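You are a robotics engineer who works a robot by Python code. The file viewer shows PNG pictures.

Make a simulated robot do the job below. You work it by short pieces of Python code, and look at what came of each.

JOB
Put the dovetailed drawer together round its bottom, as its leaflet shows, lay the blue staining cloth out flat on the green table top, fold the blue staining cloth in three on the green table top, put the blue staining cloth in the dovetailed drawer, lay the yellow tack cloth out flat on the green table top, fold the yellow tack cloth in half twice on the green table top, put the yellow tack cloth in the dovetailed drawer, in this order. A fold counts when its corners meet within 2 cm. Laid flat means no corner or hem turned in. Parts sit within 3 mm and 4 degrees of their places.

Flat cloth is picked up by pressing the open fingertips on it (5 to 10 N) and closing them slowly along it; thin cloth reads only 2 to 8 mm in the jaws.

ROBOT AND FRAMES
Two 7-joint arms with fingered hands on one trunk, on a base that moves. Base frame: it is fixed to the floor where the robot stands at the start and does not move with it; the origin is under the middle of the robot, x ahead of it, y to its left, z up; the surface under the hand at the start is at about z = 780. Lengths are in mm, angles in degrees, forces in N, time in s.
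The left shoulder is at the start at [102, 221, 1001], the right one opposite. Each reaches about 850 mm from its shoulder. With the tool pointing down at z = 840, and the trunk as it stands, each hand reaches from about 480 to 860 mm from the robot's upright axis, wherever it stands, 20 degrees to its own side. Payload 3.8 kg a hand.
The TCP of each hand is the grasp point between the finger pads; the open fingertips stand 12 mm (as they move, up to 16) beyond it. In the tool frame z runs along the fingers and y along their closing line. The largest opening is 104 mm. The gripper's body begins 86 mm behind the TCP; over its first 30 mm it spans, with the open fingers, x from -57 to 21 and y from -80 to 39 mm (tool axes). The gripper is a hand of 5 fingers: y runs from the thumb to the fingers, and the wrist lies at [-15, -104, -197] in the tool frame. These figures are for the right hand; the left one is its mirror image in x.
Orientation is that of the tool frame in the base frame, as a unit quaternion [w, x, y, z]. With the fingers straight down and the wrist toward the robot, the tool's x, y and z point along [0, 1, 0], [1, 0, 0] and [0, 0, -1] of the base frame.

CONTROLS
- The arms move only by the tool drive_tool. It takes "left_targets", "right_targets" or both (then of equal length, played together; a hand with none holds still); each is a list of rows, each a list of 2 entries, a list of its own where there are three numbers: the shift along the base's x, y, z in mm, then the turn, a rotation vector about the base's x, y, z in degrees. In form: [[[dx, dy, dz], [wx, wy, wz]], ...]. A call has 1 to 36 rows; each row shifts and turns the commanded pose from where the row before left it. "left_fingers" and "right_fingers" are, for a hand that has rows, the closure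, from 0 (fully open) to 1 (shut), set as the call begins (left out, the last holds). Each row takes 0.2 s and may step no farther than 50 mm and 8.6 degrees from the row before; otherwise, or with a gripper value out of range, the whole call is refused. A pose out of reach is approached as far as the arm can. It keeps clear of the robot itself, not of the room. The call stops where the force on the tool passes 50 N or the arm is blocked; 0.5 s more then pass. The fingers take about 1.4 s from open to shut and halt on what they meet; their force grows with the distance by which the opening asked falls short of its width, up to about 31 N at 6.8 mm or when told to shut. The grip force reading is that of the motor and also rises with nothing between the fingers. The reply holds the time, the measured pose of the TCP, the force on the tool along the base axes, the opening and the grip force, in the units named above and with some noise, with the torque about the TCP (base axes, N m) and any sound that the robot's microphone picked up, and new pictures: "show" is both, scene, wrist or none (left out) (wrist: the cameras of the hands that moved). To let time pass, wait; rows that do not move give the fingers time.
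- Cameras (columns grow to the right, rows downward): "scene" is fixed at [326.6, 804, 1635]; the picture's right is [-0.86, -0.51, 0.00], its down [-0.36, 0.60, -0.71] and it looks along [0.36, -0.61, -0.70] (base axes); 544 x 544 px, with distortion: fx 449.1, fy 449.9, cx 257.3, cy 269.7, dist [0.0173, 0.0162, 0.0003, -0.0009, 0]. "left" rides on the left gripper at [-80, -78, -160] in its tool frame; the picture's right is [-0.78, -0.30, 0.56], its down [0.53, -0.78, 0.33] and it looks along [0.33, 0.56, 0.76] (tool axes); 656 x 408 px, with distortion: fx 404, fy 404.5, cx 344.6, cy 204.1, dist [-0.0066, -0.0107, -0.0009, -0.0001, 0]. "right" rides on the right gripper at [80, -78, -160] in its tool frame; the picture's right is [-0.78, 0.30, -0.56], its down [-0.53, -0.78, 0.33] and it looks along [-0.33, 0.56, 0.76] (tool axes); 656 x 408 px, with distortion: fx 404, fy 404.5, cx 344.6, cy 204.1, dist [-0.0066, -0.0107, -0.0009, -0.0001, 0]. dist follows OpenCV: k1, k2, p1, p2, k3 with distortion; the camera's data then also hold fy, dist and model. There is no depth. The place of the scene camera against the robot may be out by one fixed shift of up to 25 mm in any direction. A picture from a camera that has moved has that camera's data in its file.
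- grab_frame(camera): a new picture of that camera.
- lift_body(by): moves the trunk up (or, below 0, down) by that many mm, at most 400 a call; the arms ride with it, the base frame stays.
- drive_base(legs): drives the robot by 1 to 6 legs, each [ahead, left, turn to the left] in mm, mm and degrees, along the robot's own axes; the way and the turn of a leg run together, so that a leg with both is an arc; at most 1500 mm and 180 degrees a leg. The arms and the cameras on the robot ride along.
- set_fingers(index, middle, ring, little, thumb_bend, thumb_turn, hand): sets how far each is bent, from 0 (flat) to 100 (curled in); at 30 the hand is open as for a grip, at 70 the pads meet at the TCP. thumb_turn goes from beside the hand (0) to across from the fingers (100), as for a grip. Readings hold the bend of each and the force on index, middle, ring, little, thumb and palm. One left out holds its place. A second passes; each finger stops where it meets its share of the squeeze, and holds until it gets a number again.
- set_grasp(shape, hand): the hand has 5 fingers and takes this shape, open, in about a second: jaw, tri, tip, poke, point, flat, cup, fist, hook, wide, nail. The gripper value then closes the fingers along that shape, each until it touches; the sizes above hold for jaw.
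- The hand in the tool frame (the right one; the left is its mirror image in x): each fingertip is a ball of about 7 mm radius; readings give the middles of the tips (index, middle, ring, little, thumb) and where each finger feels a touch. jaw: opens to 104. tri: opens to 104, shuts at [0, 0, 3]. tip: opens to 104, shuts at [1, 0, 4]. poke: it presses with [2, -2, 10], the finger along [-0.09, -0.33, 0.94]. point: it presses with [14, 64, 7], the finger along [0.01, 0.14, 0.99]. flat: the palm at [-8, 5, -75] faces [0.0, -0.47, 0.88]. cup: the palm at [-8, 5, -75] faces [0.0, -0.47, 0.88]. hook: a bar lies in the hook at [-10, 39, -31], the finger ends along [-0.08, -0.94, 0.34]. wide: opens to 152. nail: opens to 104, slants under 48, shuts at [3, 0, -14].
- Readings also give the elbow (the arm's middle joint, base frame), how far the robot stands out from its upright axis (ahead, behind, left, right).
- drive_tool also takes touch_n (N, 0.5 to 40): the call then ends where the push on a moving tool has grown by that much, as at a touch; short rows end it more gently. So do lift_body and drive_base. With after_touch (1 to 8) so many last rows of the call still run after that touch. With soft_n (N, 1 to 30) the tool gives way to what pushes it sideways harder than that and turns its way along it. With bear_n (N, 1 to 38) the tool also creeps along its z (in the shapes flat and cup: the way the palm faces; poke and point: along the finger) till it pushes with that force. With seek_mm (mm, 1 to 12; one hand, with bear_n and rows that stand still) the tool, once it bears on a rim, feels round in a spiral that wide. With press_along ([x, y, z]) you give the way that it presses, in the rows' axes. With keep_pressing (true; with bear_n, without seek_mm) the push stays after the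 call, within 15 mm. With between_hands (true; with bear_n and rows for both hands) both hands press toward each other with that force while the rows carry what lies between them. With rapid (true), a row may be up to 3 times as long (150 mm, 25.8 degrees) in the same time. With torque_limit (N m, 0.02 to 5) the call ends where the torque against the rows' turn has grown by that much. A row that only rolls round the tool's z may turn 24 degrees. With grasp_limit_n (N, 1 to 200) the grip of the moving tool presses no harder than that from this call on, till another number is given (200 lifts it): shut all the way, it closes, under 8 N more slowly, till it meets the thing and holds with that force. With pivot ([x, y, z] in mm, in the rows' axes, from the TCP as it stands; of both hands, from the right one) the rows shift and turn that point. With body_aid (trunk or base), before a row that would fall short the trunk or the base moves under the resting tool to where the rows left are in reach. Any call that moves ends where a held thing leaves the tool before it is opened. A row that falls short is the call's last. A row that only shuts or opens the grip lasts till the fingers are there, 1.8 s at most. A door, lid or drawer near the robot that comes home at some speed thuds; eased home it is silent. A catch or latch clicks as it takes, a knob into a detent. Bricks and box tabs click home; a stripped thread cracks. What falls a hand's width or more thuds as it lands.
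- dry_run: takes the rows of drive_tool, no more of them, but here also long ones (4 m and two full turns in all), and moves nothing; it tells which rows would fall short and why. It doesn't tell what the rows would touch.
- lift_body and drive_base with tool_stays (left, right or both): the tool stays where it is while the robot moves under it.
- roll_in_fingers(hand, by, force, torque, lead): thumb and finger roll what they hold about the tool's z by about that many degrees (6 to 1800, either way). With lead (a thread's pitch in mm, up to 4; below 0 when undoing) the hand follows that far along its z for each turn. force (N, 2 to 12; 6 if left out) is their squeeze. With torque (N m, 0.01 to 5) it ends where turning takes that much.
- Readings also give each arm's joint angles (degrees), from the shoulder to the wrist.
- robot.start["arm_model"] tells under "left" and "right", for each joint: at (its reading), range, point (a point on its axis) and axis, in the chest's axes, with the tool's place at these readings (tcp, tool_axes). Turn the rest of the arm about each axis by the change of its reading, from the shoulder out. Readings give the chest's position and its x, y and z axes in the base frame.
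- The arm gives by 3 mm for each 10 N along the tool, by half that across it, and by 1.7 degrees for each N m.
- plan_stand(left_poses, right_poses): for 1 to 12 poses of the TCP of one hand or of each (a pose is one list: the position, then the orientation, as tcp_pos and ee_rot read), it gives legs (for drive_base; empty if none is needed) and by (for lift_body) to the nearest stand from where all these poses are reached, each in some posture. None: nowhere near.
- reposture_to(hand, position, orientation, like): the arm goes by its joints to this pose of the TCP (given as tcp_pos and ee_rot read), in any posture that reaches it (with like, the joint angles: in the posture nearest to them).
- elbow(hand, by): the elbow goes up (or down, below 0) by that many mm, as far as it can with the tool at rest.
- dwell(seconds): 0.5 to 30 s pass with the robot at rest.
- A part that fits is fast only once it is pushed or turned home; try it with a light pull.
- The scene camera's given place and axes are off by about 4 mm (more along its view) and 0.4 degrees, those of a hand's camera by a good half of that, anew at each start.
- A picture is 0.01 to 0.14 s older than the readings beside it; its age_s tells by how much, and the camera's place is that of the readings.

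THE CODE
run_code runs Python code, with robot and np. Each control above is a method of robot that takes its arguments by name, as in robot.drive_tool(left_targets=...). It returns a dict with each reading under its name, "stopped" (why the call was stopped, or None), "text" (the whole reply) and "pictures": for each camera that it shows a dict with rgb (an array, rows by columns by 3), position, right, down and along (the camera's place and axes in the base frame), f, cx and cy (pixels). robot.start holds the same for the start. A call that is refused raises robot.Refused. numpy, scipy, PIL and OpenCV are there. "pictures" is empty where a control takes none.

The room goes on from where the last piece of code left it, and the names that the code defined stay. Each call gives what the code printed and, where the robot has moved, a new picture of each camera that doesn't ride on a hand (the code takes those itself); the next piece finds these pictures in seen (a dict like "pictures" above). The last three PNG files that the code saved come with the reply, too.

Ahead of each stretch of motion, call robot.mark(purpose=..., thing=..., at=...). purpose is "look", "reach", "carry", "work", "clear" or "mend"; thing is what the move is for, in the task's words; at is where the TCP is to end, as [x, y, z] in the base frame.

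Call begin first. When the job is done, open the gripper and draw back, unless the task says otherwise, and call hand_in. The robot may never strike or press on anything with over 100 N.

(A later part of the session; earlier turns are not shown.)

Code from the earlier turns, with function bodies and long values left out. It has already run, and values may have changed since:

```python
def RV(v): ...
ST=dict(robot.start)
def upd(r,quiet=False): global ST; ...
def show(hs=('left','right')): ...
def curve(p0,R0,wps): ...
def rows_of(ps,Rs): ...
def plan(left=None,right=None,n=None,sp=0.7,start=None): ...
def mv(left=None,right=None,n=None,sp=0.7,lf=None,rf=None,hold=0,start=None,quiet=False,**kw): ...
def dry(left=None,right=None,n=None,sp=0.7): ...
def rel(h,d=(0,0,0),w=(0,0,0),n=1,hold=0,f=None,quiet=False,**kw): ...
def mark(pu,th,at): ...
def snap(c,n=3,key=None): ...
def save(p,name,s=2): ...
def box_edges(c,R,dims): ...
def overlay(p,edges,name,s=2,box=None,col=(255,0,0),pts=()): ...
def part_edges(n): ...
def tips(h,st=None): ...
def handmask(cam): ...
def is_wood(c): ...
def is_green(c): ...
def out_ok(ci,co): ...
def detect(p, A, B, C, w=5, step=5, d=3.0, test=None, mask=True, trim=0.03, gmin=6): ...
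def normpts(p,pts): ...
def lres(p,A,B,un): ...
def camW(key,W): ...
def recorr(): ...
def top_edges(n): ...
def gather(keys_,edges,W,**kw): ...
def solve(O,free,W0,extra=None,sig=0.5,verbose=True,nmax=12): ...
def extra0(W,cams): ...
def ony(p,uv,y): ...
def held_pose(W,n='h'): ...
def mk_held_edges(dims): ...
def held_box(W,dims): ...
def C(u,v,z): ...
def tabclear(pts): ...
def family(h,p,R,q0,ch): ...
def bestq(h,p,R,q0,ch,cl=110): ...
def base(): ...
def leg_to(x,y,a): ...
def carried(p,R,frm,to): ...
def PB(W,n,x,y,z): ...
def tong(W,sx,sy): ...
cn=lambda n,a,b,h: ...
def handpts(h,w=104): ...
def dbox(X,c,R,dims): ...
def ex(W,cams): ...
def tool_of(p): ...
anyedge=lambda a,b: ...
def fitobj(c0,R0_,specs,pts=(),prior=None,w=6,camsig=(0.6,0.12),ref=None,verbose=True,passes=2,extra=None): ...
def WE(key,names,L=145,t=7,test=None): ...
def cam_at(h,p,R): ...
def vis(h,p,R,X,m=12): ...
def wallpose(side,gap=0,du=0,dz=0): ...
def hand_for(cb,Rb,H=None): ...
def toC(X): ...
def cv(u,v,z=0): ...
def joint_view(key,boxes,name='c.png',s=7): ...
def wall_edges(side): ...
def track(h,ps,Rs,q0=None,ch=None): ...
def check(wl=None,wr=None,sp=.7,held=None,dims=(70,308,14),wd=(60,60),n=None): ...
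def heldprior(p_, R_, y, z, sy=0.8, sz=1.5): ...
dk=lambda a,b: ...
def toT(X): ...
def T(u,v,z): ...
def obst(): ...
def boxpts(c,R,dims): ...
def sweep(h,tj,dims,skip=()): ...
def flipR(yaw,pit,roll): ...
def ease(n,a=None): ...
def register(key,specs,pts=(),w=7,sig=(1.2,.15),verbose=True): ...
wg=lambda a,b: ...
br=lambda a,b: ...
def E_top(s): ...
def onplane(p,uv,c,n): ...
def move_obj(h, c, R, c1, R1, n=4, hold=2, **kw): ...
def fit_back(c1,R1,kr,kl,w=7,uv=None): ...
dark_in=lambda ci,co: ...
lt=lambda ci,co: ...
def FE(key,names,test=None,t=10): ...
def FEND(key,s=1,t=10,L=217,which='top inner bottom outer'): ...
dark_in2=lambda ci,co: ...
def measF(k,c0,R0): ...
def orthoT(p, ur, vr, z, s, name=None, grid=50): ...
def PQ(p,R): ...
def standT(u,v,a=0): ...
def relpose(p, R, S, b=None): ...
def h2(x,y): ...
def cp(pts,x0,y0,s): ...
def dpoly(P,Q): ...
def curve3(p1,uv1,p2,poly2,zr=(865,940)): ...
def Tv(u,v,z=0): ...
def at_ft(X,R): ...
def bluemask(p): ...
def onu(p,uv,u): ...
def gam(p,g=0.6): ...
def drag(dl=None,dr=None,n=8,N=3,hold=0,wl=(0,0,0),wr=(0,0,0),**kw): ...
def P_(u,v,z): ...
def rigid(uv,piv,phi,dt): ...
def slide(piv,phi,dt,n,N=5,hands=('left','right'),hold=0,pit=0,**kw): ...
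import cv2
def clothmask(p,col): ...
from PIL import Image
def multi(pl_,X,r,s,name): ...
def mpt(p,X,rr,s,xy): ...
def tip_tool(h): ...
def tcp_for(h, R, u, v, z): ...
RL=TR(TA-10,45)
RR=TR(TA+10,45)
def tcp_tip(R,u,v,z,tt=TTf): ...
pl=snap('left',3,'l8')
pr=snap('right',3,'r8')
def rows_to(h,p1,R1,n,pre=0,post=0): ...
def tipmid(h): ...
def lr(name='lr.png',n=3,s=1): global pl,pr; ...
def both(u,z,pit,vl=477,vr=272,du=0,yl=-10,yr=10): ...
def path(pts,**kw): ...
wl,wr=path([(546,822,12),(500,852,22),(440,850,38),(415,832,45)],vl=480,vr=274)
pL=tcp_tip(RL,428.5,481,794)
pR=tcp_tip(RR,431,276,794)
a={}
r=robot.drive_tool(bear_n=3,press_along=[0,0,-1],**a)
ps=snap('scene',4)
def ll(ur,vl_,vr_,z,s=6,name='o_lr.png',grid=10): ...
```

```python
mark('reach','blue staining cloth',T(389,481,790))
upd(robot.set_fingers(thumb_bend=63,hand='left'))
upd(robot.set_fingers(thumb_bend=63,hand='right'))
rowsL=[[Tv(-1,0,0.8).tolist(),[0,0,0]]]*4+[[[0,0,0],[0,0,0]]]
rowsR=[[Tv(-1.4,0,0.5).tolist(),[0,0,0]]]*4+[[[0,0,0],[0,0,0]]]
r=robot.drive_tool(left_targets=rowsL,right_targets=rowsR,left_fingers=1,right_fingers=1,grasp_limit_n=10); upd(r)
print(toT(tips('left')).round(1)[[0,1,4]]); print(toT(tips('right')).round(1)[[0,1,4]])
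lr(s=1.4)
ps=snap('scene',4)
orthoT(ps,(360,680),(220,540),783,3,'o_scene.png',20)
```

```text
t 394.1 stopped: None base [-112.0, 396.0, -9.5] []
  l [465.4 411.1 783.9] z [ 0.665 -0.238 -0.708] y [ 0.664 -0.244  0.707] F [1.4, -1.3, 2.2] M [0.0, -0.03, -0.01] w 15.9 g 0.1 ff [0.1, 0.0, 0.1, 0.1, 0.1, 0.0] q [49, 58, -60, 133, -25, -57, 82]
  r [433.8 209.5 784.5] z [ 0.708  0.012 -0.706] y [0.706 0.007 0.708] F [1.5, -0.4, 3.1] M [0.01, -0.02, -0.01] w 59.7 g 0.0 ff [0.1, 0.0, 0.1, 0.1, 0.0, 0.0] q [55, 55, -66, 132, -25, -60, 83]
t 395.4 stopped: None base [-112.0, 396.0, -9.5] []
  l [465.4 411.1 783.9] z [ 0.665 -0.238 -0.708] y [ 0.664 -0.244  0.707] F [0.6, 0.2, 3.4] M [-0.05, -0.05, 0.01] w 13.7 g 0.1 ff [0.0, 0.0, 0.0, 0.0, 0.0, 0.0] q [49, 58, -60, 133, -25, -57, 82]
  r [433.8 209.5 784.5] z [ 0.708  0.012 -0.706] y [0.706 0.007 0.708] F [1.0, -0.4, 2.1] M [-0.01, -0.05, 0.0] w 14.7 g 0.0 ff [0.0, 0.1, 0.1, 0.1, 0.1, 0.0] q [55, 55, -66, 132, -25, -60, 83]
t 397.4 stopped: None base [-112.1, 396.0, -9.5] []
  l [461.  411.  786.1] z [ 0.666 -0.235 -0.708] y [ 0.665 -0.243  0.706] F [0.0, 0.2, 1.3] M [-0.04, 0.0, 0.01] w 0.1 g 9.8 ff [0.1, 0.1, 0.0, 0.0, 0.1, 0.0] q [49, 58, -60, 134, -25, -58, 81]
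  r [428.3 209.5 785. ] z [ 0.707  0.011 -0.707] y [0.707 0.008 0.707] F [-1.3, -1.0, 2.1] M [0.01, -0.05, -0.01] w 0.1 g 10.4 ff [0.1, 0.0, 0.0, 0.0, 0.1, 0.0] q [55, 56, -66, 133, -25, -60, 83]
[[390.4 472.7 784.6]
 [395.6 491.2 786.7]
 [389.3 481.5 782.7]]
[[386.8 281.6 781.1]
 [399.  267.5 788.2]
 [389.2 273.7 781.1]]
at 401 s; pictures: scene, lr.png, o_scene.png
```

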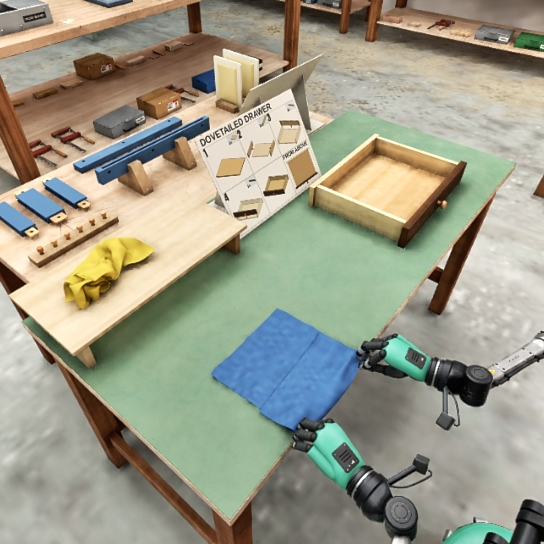

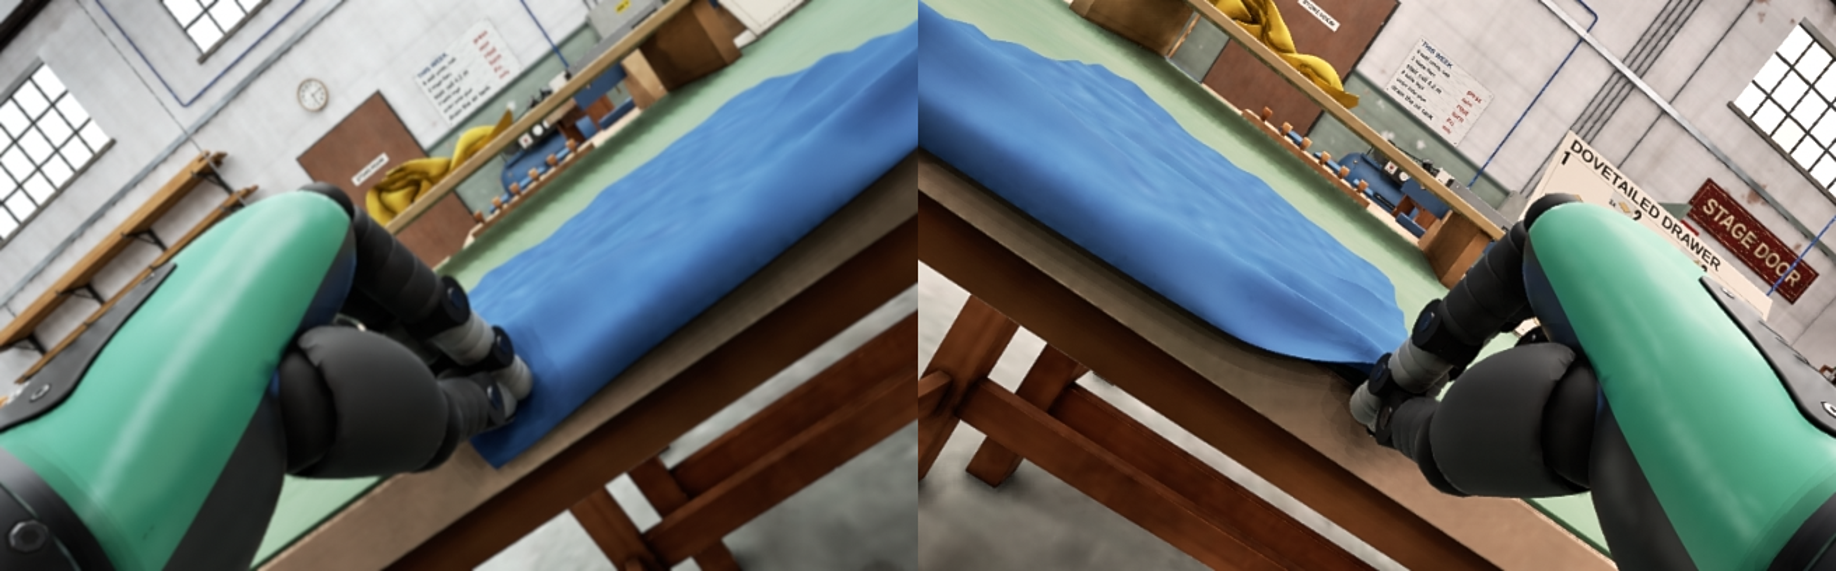

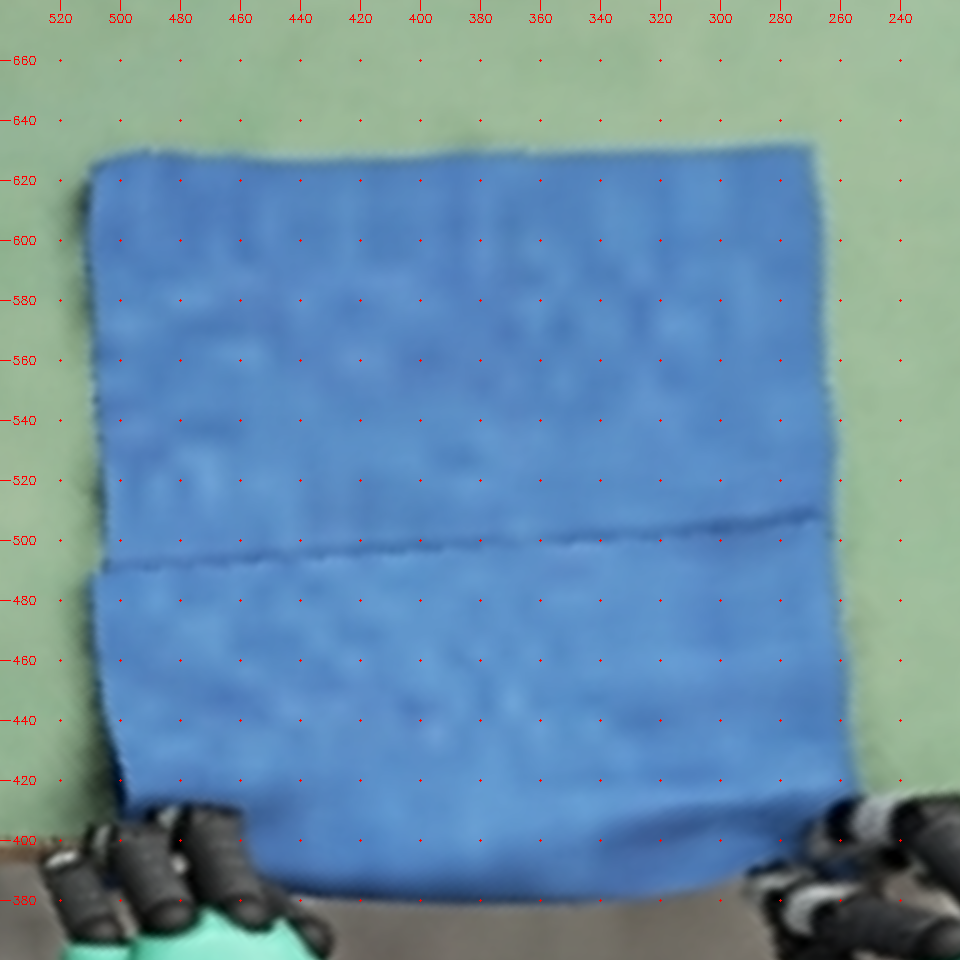

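```python
pl=snap('left',6); pr=snap('right',6)
def zz(name='z.png',g=0.7,bl=(290,215,440,365),br=(240,200,390,350),s=5):
    a=np.clip(pl['rgb'],0,255).astype(np.uint8)[bl[1]:bl[3],bl[0]:bl[2]]; b=np.clip(pr['rgb'],0,255).astype(np.uint8)[br[1]:br[3],br[0]:br[2]]
    im=np.hstack([cv2.resize(x,None,fx=s,fy=s,interpolation=cv2.INTER_CUBIC) for x in (a,b)])
    Image.fromarray(((im/255.)**g*255).astype(np.uint8)).save(name)
zz()
ps=snap('scene',8)
multi([ps],T(395,485,783),[25],700,'m1.png'); multi([ps],T(395,275,783),[25],700,'m2.png')
Image.fromarray(np.hstack([np.array(Image.open('m1.png')),np.array(Image.open('m2.png'))])).save('m.png')
print(ST['text'])
```

```text
time_s: 397.4
left_tcp_pos: [461.0, 411.0, 786.1]
left_ee_rot: [0.311, 0.757, 0.531, 0.222]
left_force: [0.0, 0.2, 1.3]
left_ft_torque: [-0.04, 0.0, 0.01]
left_width: 0.1
left_finger_force: 9.8
left_shape: jaw
left_bend: [70.0, 71.0, 72.0, 72.0, 70.0, 100.0]
left_finger forces: [0.1, 0.1, 0.0, 0.0, 0.1, 0.0]
left_fingertips: [[-7.5, 1.9, 4.0], [11.7, 4.6, 3.8], [26.9, 0.2, 0.5], [42.0, 2.3, -13.0], [1.0, -1.4, 3.4]]
left_joint angles: [49.2, 58.2, -59.6, 134.5, -24.9, -57.9, 81.2]
left_elbow: [169.5, 810.0, 856.8]
right_tcp_pos: [428.3, 209.5, 785.0]
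right_ee_rot: [0.268, 0.649, 0.657, 0.273]
right_force: [-1.3, -1.0, 2.1]
right_ft_torque: [0.01, -0.05, -0.01]
right_width: 0.1
right_finger_force: 10.4
right_shape: jaw
right_bend: [72.0, 68.0, 72.0, 72.0, 70.0, 100.0]
right_finger forces: [0.1, 0.0, 0.0, 0.0, 0.1, 0.0]
right_fingertips: [[5.1, -3.2, 2.3], [-10.9, 8.6, 4.0], [-27.7, 0.1, -0.6], [-42.0, 1.4, -12.4], [-3.1, -2.5, 3.0]]
right_joint angles: [54.9, 55.9, -65.8, 133.2, -25.3, -60.3, 82.9]
right_elbow: [33.9, -85.3, 855.0]
left joints allow a turn about the tool's z of: [60.0, -120.0]
right joints allow a turn about the tool's z of: [120.0, -80.0]
trunk travel left (down, up): [-98.0, 358.0]
robot x, y, heading: [-112.1, 396.0, -9.5]
stands out: [588.0, 365.0, 525.0, 515.0]
chest position: [-46.6, 386.9, 1012.3]
chest axes: [[0.9314, -0.16, -0.327], [0.1693, 0.9856, 0.0], [0.3223, -0.0554, 0.945]]
at 409 s; pictures: m1.png, m2.png, m.png
```

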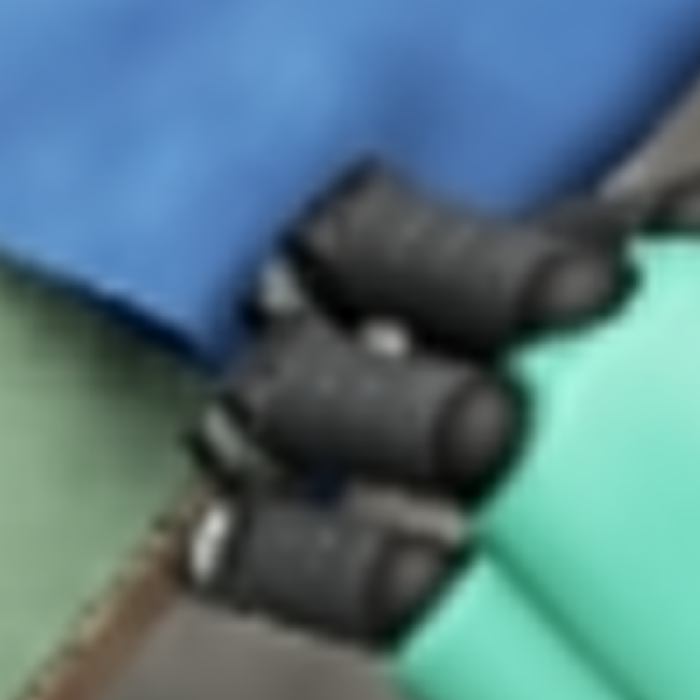

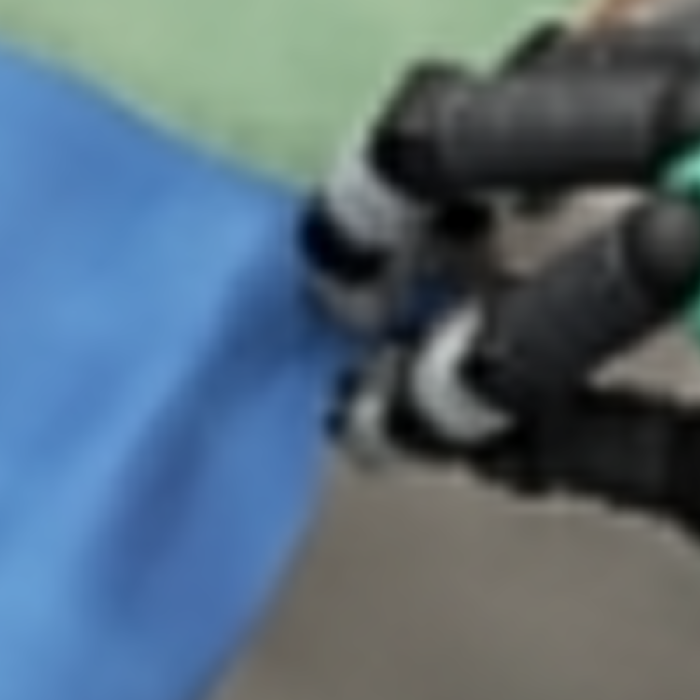

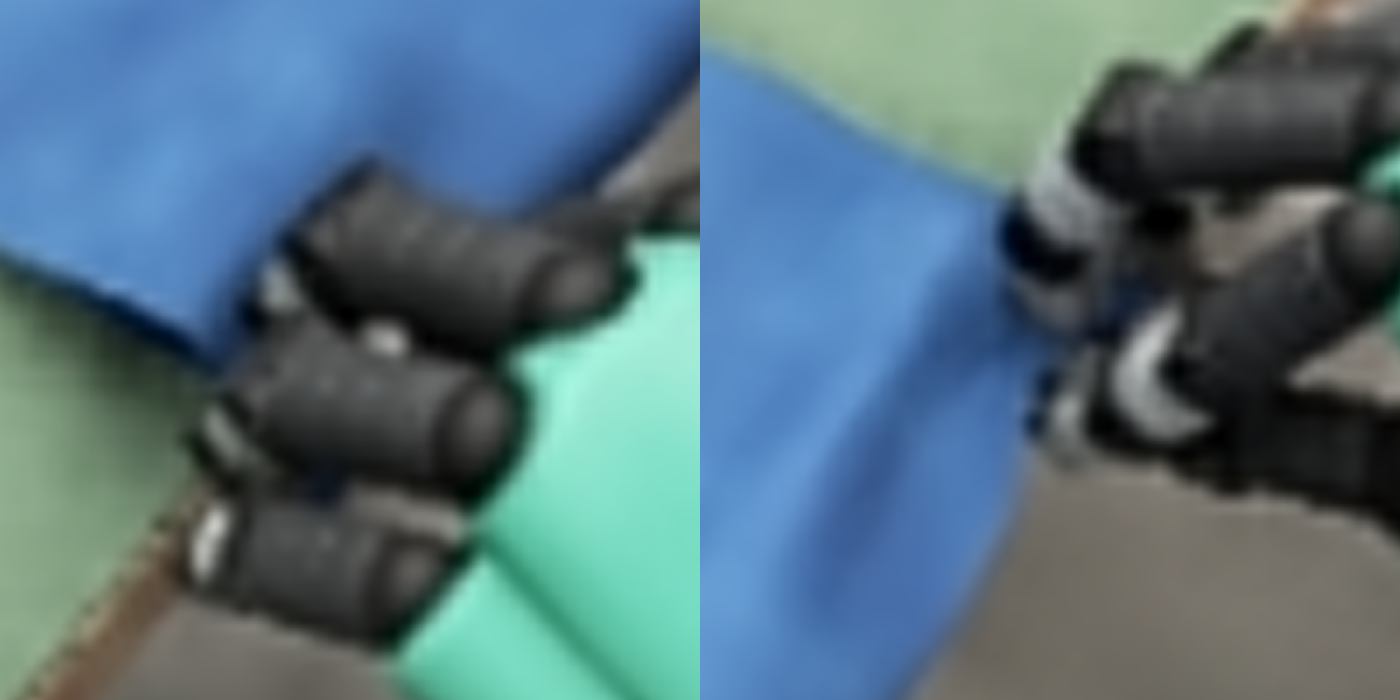

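View /z.png

```text
The path /z.png does not exist. Please provide a valid path.
```

```python
zz()
```

```text
at 409 s; pictures: z.png
```

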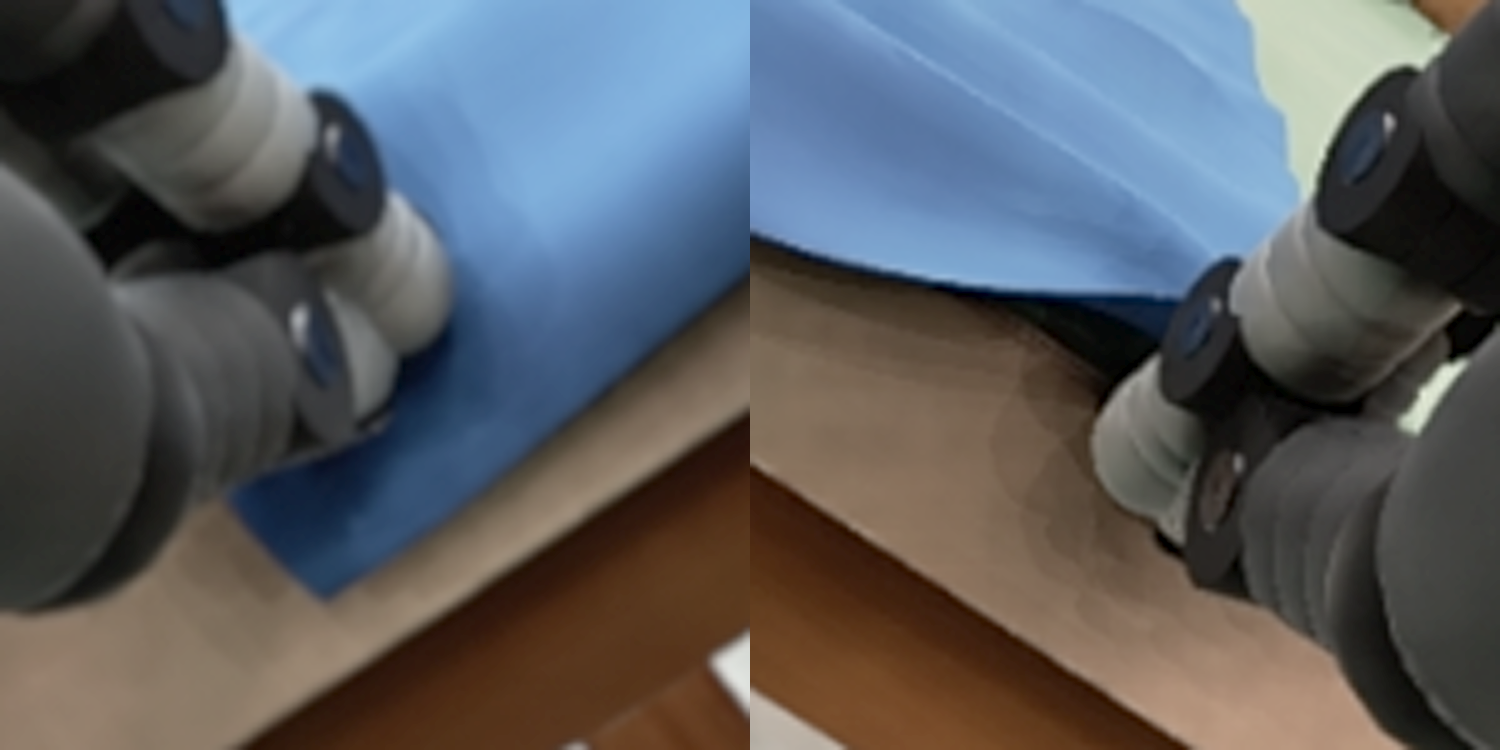

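```python
mark('mend','blue staining cloth',T(395,483,787))
upd(robot.set_fingers(index=30,middle=30,ring=30,little=30,thumb_bend=67,hand='left'))
print(tip_tool('left').round(1)); print(toT(tips('left')).round(1))
mv(left=[(T(368,482,778),RL)],n=3)
print(toT(tips('left')).round(1))
lr(s=1.4)
ps=snap('scene',6)
orthoT(ps,(360,680),(220,540),783,3,'o_scene.png',20)
```

```text
t 410.2 stopped: None base [-112.0, 396.0, -9.5] []
  l [461.3 411.  785.7] z [ 0.666 -0.235 -0.708] y [ 0.665 -0.243  0.706] F [-0.7, 0.2, -1.2] M [-0.04, -0.02, 0.01] w 9.2 g 0.1 ff [0.0, 0.0, 0.0, 0.0, 0.1, 0.2] q [49, 58, -60, 134, -25, -58, 81]
  r [428.2 209.6 784.8] z [ 0.707  0.011 -0.707] y [0.707 0.008 0.707] F [-2.2, -1.1, 2.2] M [0.0, -0.01, 0.02] w 0.1 g 10.2 ff [0.0, 0.0, 0.0, 0.0, 0.0, 0.0] q [55, 56, -66, 133, -25, -60, 83]
[[ -5.2  12.    6.7]
 [ 10.1  18.5   7.2]
 [ 26.6  18.4   4.6]
 [ 47.   18.7  -9.7]
 [  1.1 -11.4   2.8]]
[[400.1 473.3 789.4]
 [407.7 487.4 793.7]
 [408.8 504.  795.6]
 [402.7 525.8 806. ]
 [382.2 483.1 775.7]]
t 411.2 stopped: stopped in row 3 (left hand): the held thing left the tool; the commanded pose is now the measured one base [-112.0, 396.0, -9.5] []
  l [456.4 412.7 784.4] z [ 0.664 -0.236 -0.709] y [ 0.666 -0.243  0.705] F [0.2, -0.2, 0.5] M [-0.01, 0.01, 0.02] w 29.1 g 0.1 ff [0.0, 0.0, 0.0, 0.0, 0.0, 0.0] q [48, 59, -59, 135, -26, -58, 82]
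[[408.7 471.9 802.5]
 [416.1 484.8 804.5]
 [415.6 502.1 804.2]
 [407.6 522.6 815.9]
 [377.1 483.9 774.4]]
at 411 s; pictures: scene, lr.png, o_scene.png
```

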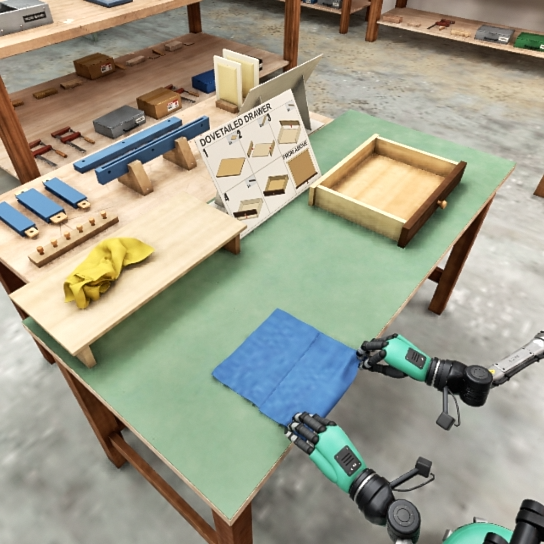

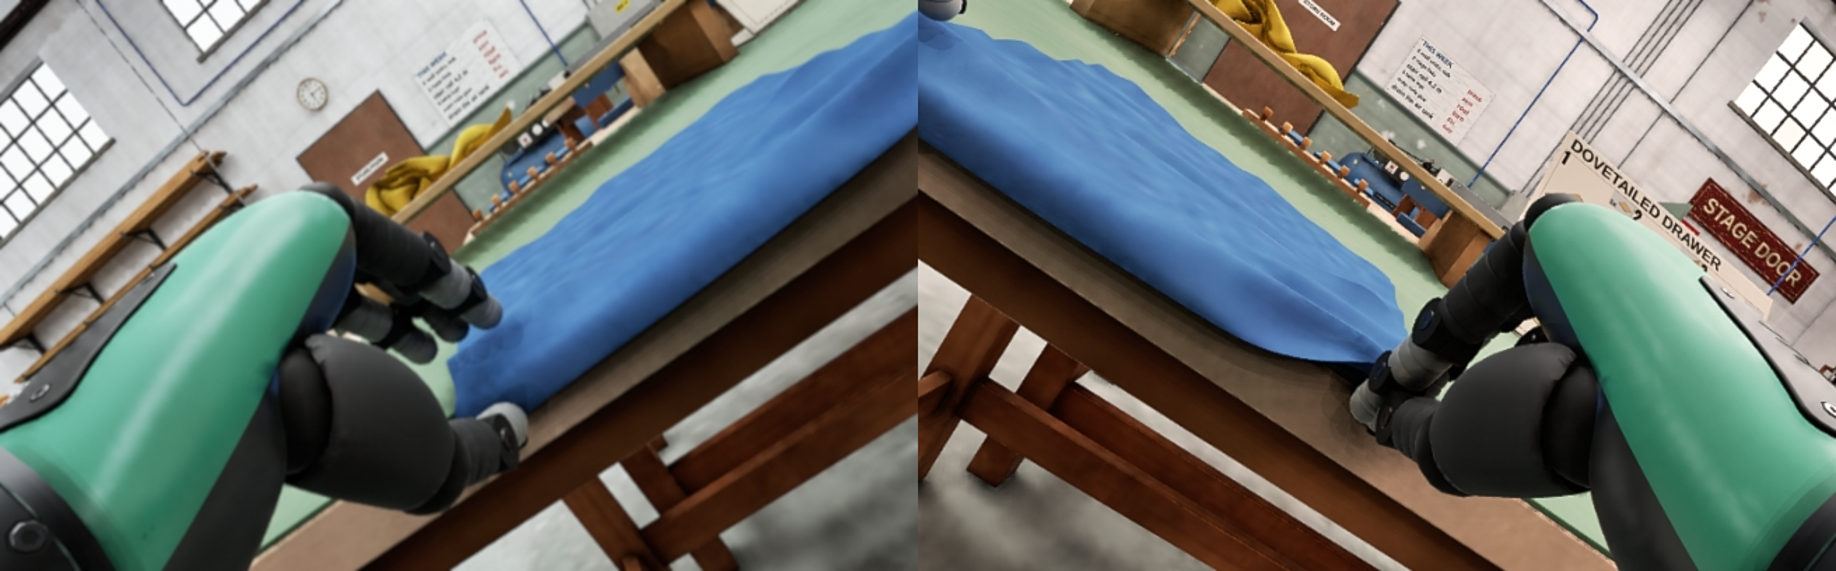

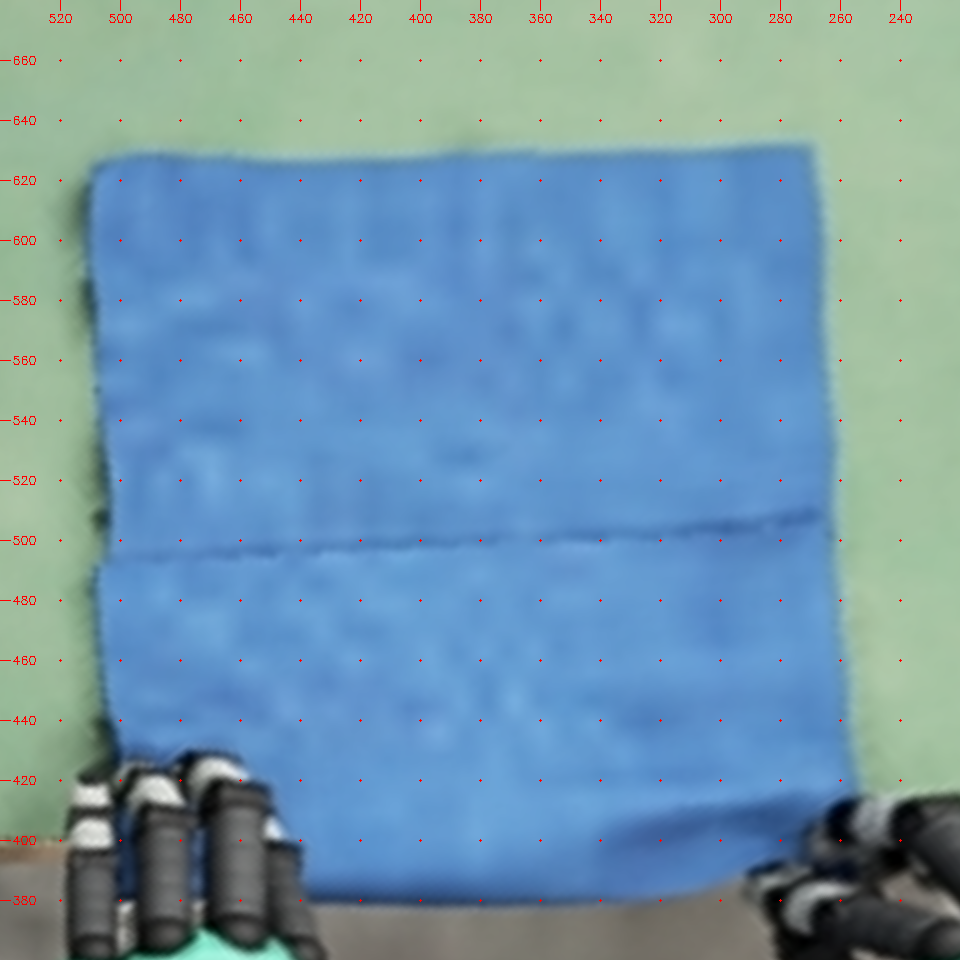

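```python
zz()
for uv in [(386,289),(410,273),(450,246)]:
    for u in (378,382,386):
        print(uv,u,toT(onu(pl,uv,u)).round(1) if True else '')
print(toT(np.array(pl['position'])))
```

```text
(386, 289) 378 [[378.  469.1 772.8]]
(386, 289) 382 [[382.  470.  771.2]]
(386, 289) 386 [[386.  470.8 769.6]]
(410, 273) 378 [[378.  455.8 772.6]]
(410, 273) 382 [[382.  456.3 771. ]]
(410, 273) 386 [[386.  456.9 769.4]]
(450, 246) 378 [[378.  434.1 772.5]]
(450, 246) 382 [[382.  434.2 770.9]]
(450, 246) 386 [[386.  434.2 769.3]]
[[204.6478124  431.58391782 842.02861047]]
at 411 s; pictures: z.png
```

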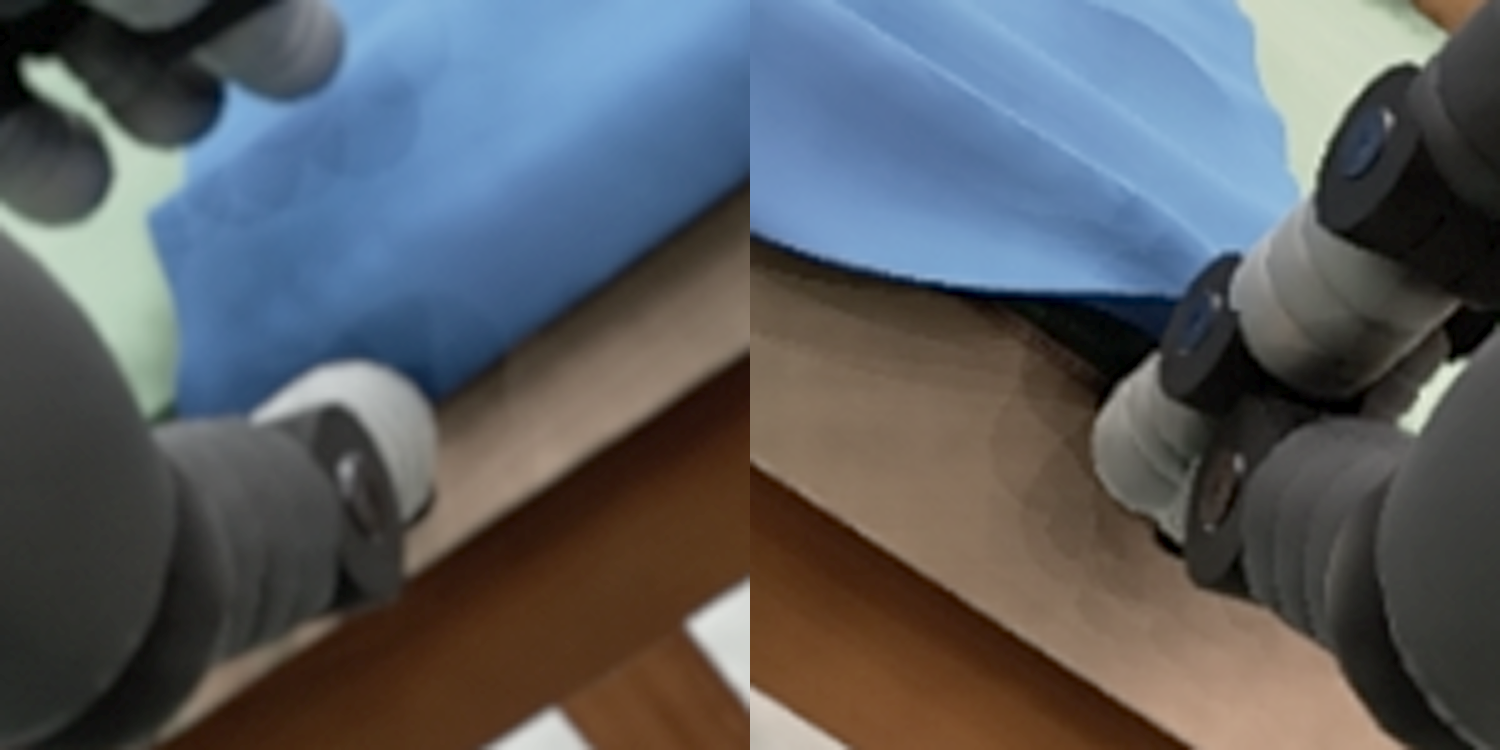

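```python
mark('mend','blue staining cloth',T(392,481,787))
W=[(T(u+6,481,z+10),RL) for u,z in [(371,768),(375,759),(387,758),(391,764),(391,777)]]
mv(left=W,n=9)
print(toT(tips('left')).round(1))
lr(s=1.4); zz()
```

```text
t 414.2 stopped: None base [-112.0, 396.0, -9.5] []
  l [471.  409.7 786.8] z [ 0.666 -0.231 -0.709] y [ 0.668 -0.238  0.705] F [1.0, 0.8, -0.3] M [0.01, 0.02, 0.01] w 54.9 g 0.0 ff [0.0, 0.0, 0.0, 0.0, 0.0, 0.0] q [49, 57, -58, 133, -24, -57, 80]
[[439.9 467.1 824.7]
 [443.7 483.9 824.8]
 [444.5 501.5 828.3]
 [430.2 517.6 836.1]
 [391.9 483.3 776.8]]
at 414 s; pictures: scene, lr.png, z.png
```

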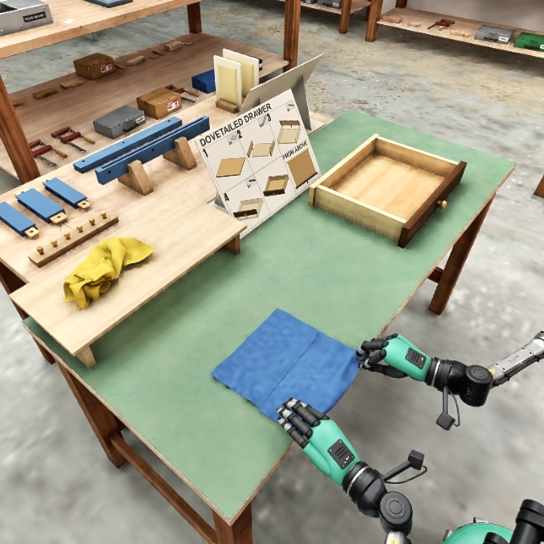

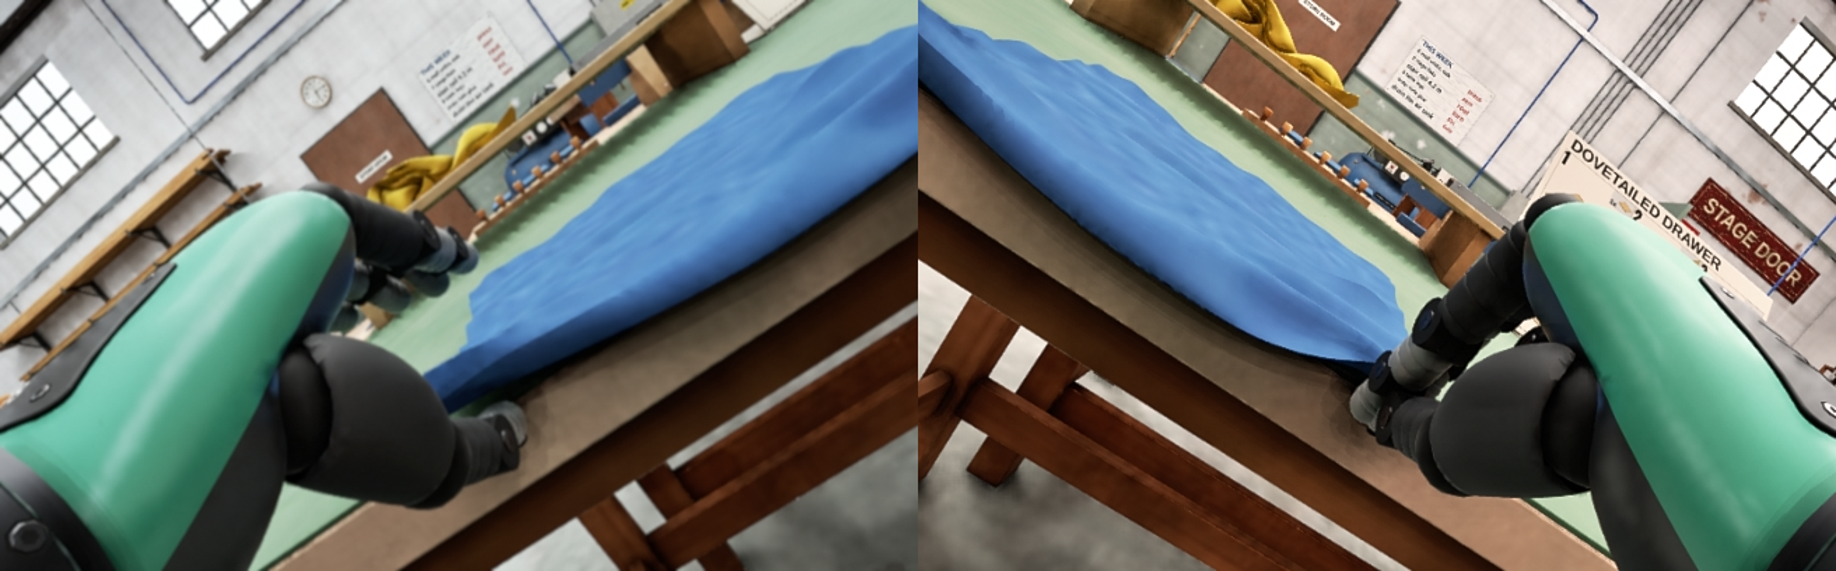

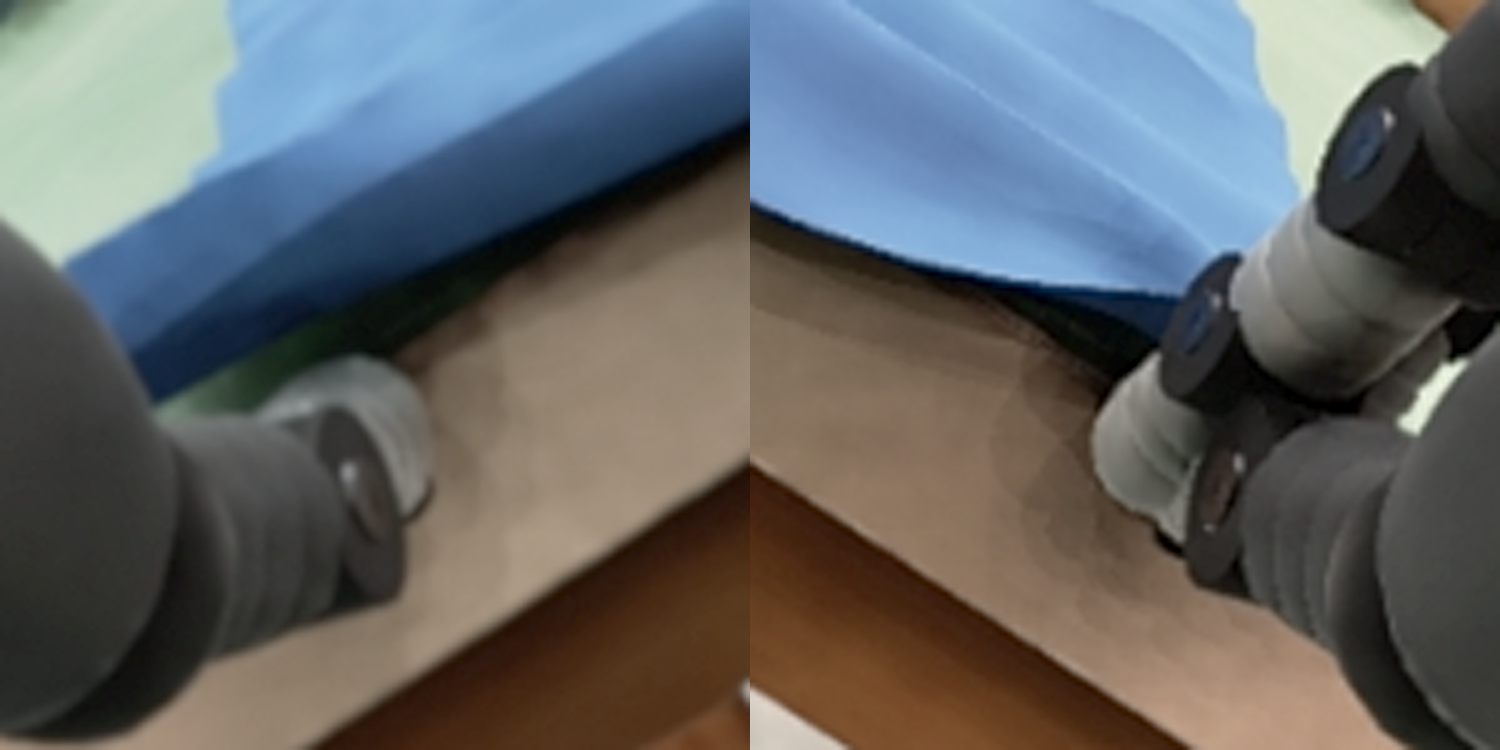

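```python
r=robot.drive_tool(left_targets=[[Tv(-2.5,0,0.7).tolist(),[0,0,0]]]*2+[[[0,0,0],[0,0,0]]]*6,left_fingers=1,grasp_limit_n=10); upd(r)
print(tip_tool('left').round(1)); print(toT(tips('left')).round(1))
lr(s=1.4); zz()
ps=snap('scene',6)
orthoT(ps,(360,680),(220,540),783,3,'o_scene.png',20)
```

```text
t 416.3 stopped: None base [-112.0, 396.0, -9.5] []
  l [466.  411.3 787.1] z [ 0.666 -0.231 -0.709] y [ 0.668 -0.238  0.705] F [0.0, -0.2, 0.2] M [0.0, 0.0, -0.01] w 20.2 g 0.1 ff [0.0, 0.0, 0.1, 0.0, 0.0, 0.0] q [48, 57, -58, 134, -25, -58, 80]
  r [428.  209.6 784.9] z [ 0.706  0.013 -0.708] y [0.708 0.009 0.706] F [-1.0, 0.0, 1.6] M [-0.02, -0.01, -0.01] w 0.1 g 10.0 ff [0.0, 0.0, 0.0, 0.1, 0.0, 0.1] q [55, 56, -66, 133, -25, -60, 83]
[[ -5.5  30.2   3.4]
 [ 10.7  30.4   4.2]
 [ 26.5  31.   -0.1]
 [ 43.1  10.  -12.4]
 [  0.3  -1.9   3.2]]
[[415.1 472.3 806. ]
 [418.6 488.1 805.6]
 [418.7 504.1 809.1]
 [398.4 524.6 803.1]
 [393.5 482.  783.5]]
at 418 s; pictures: scene, lr.png, z.png, o_scene.png
```

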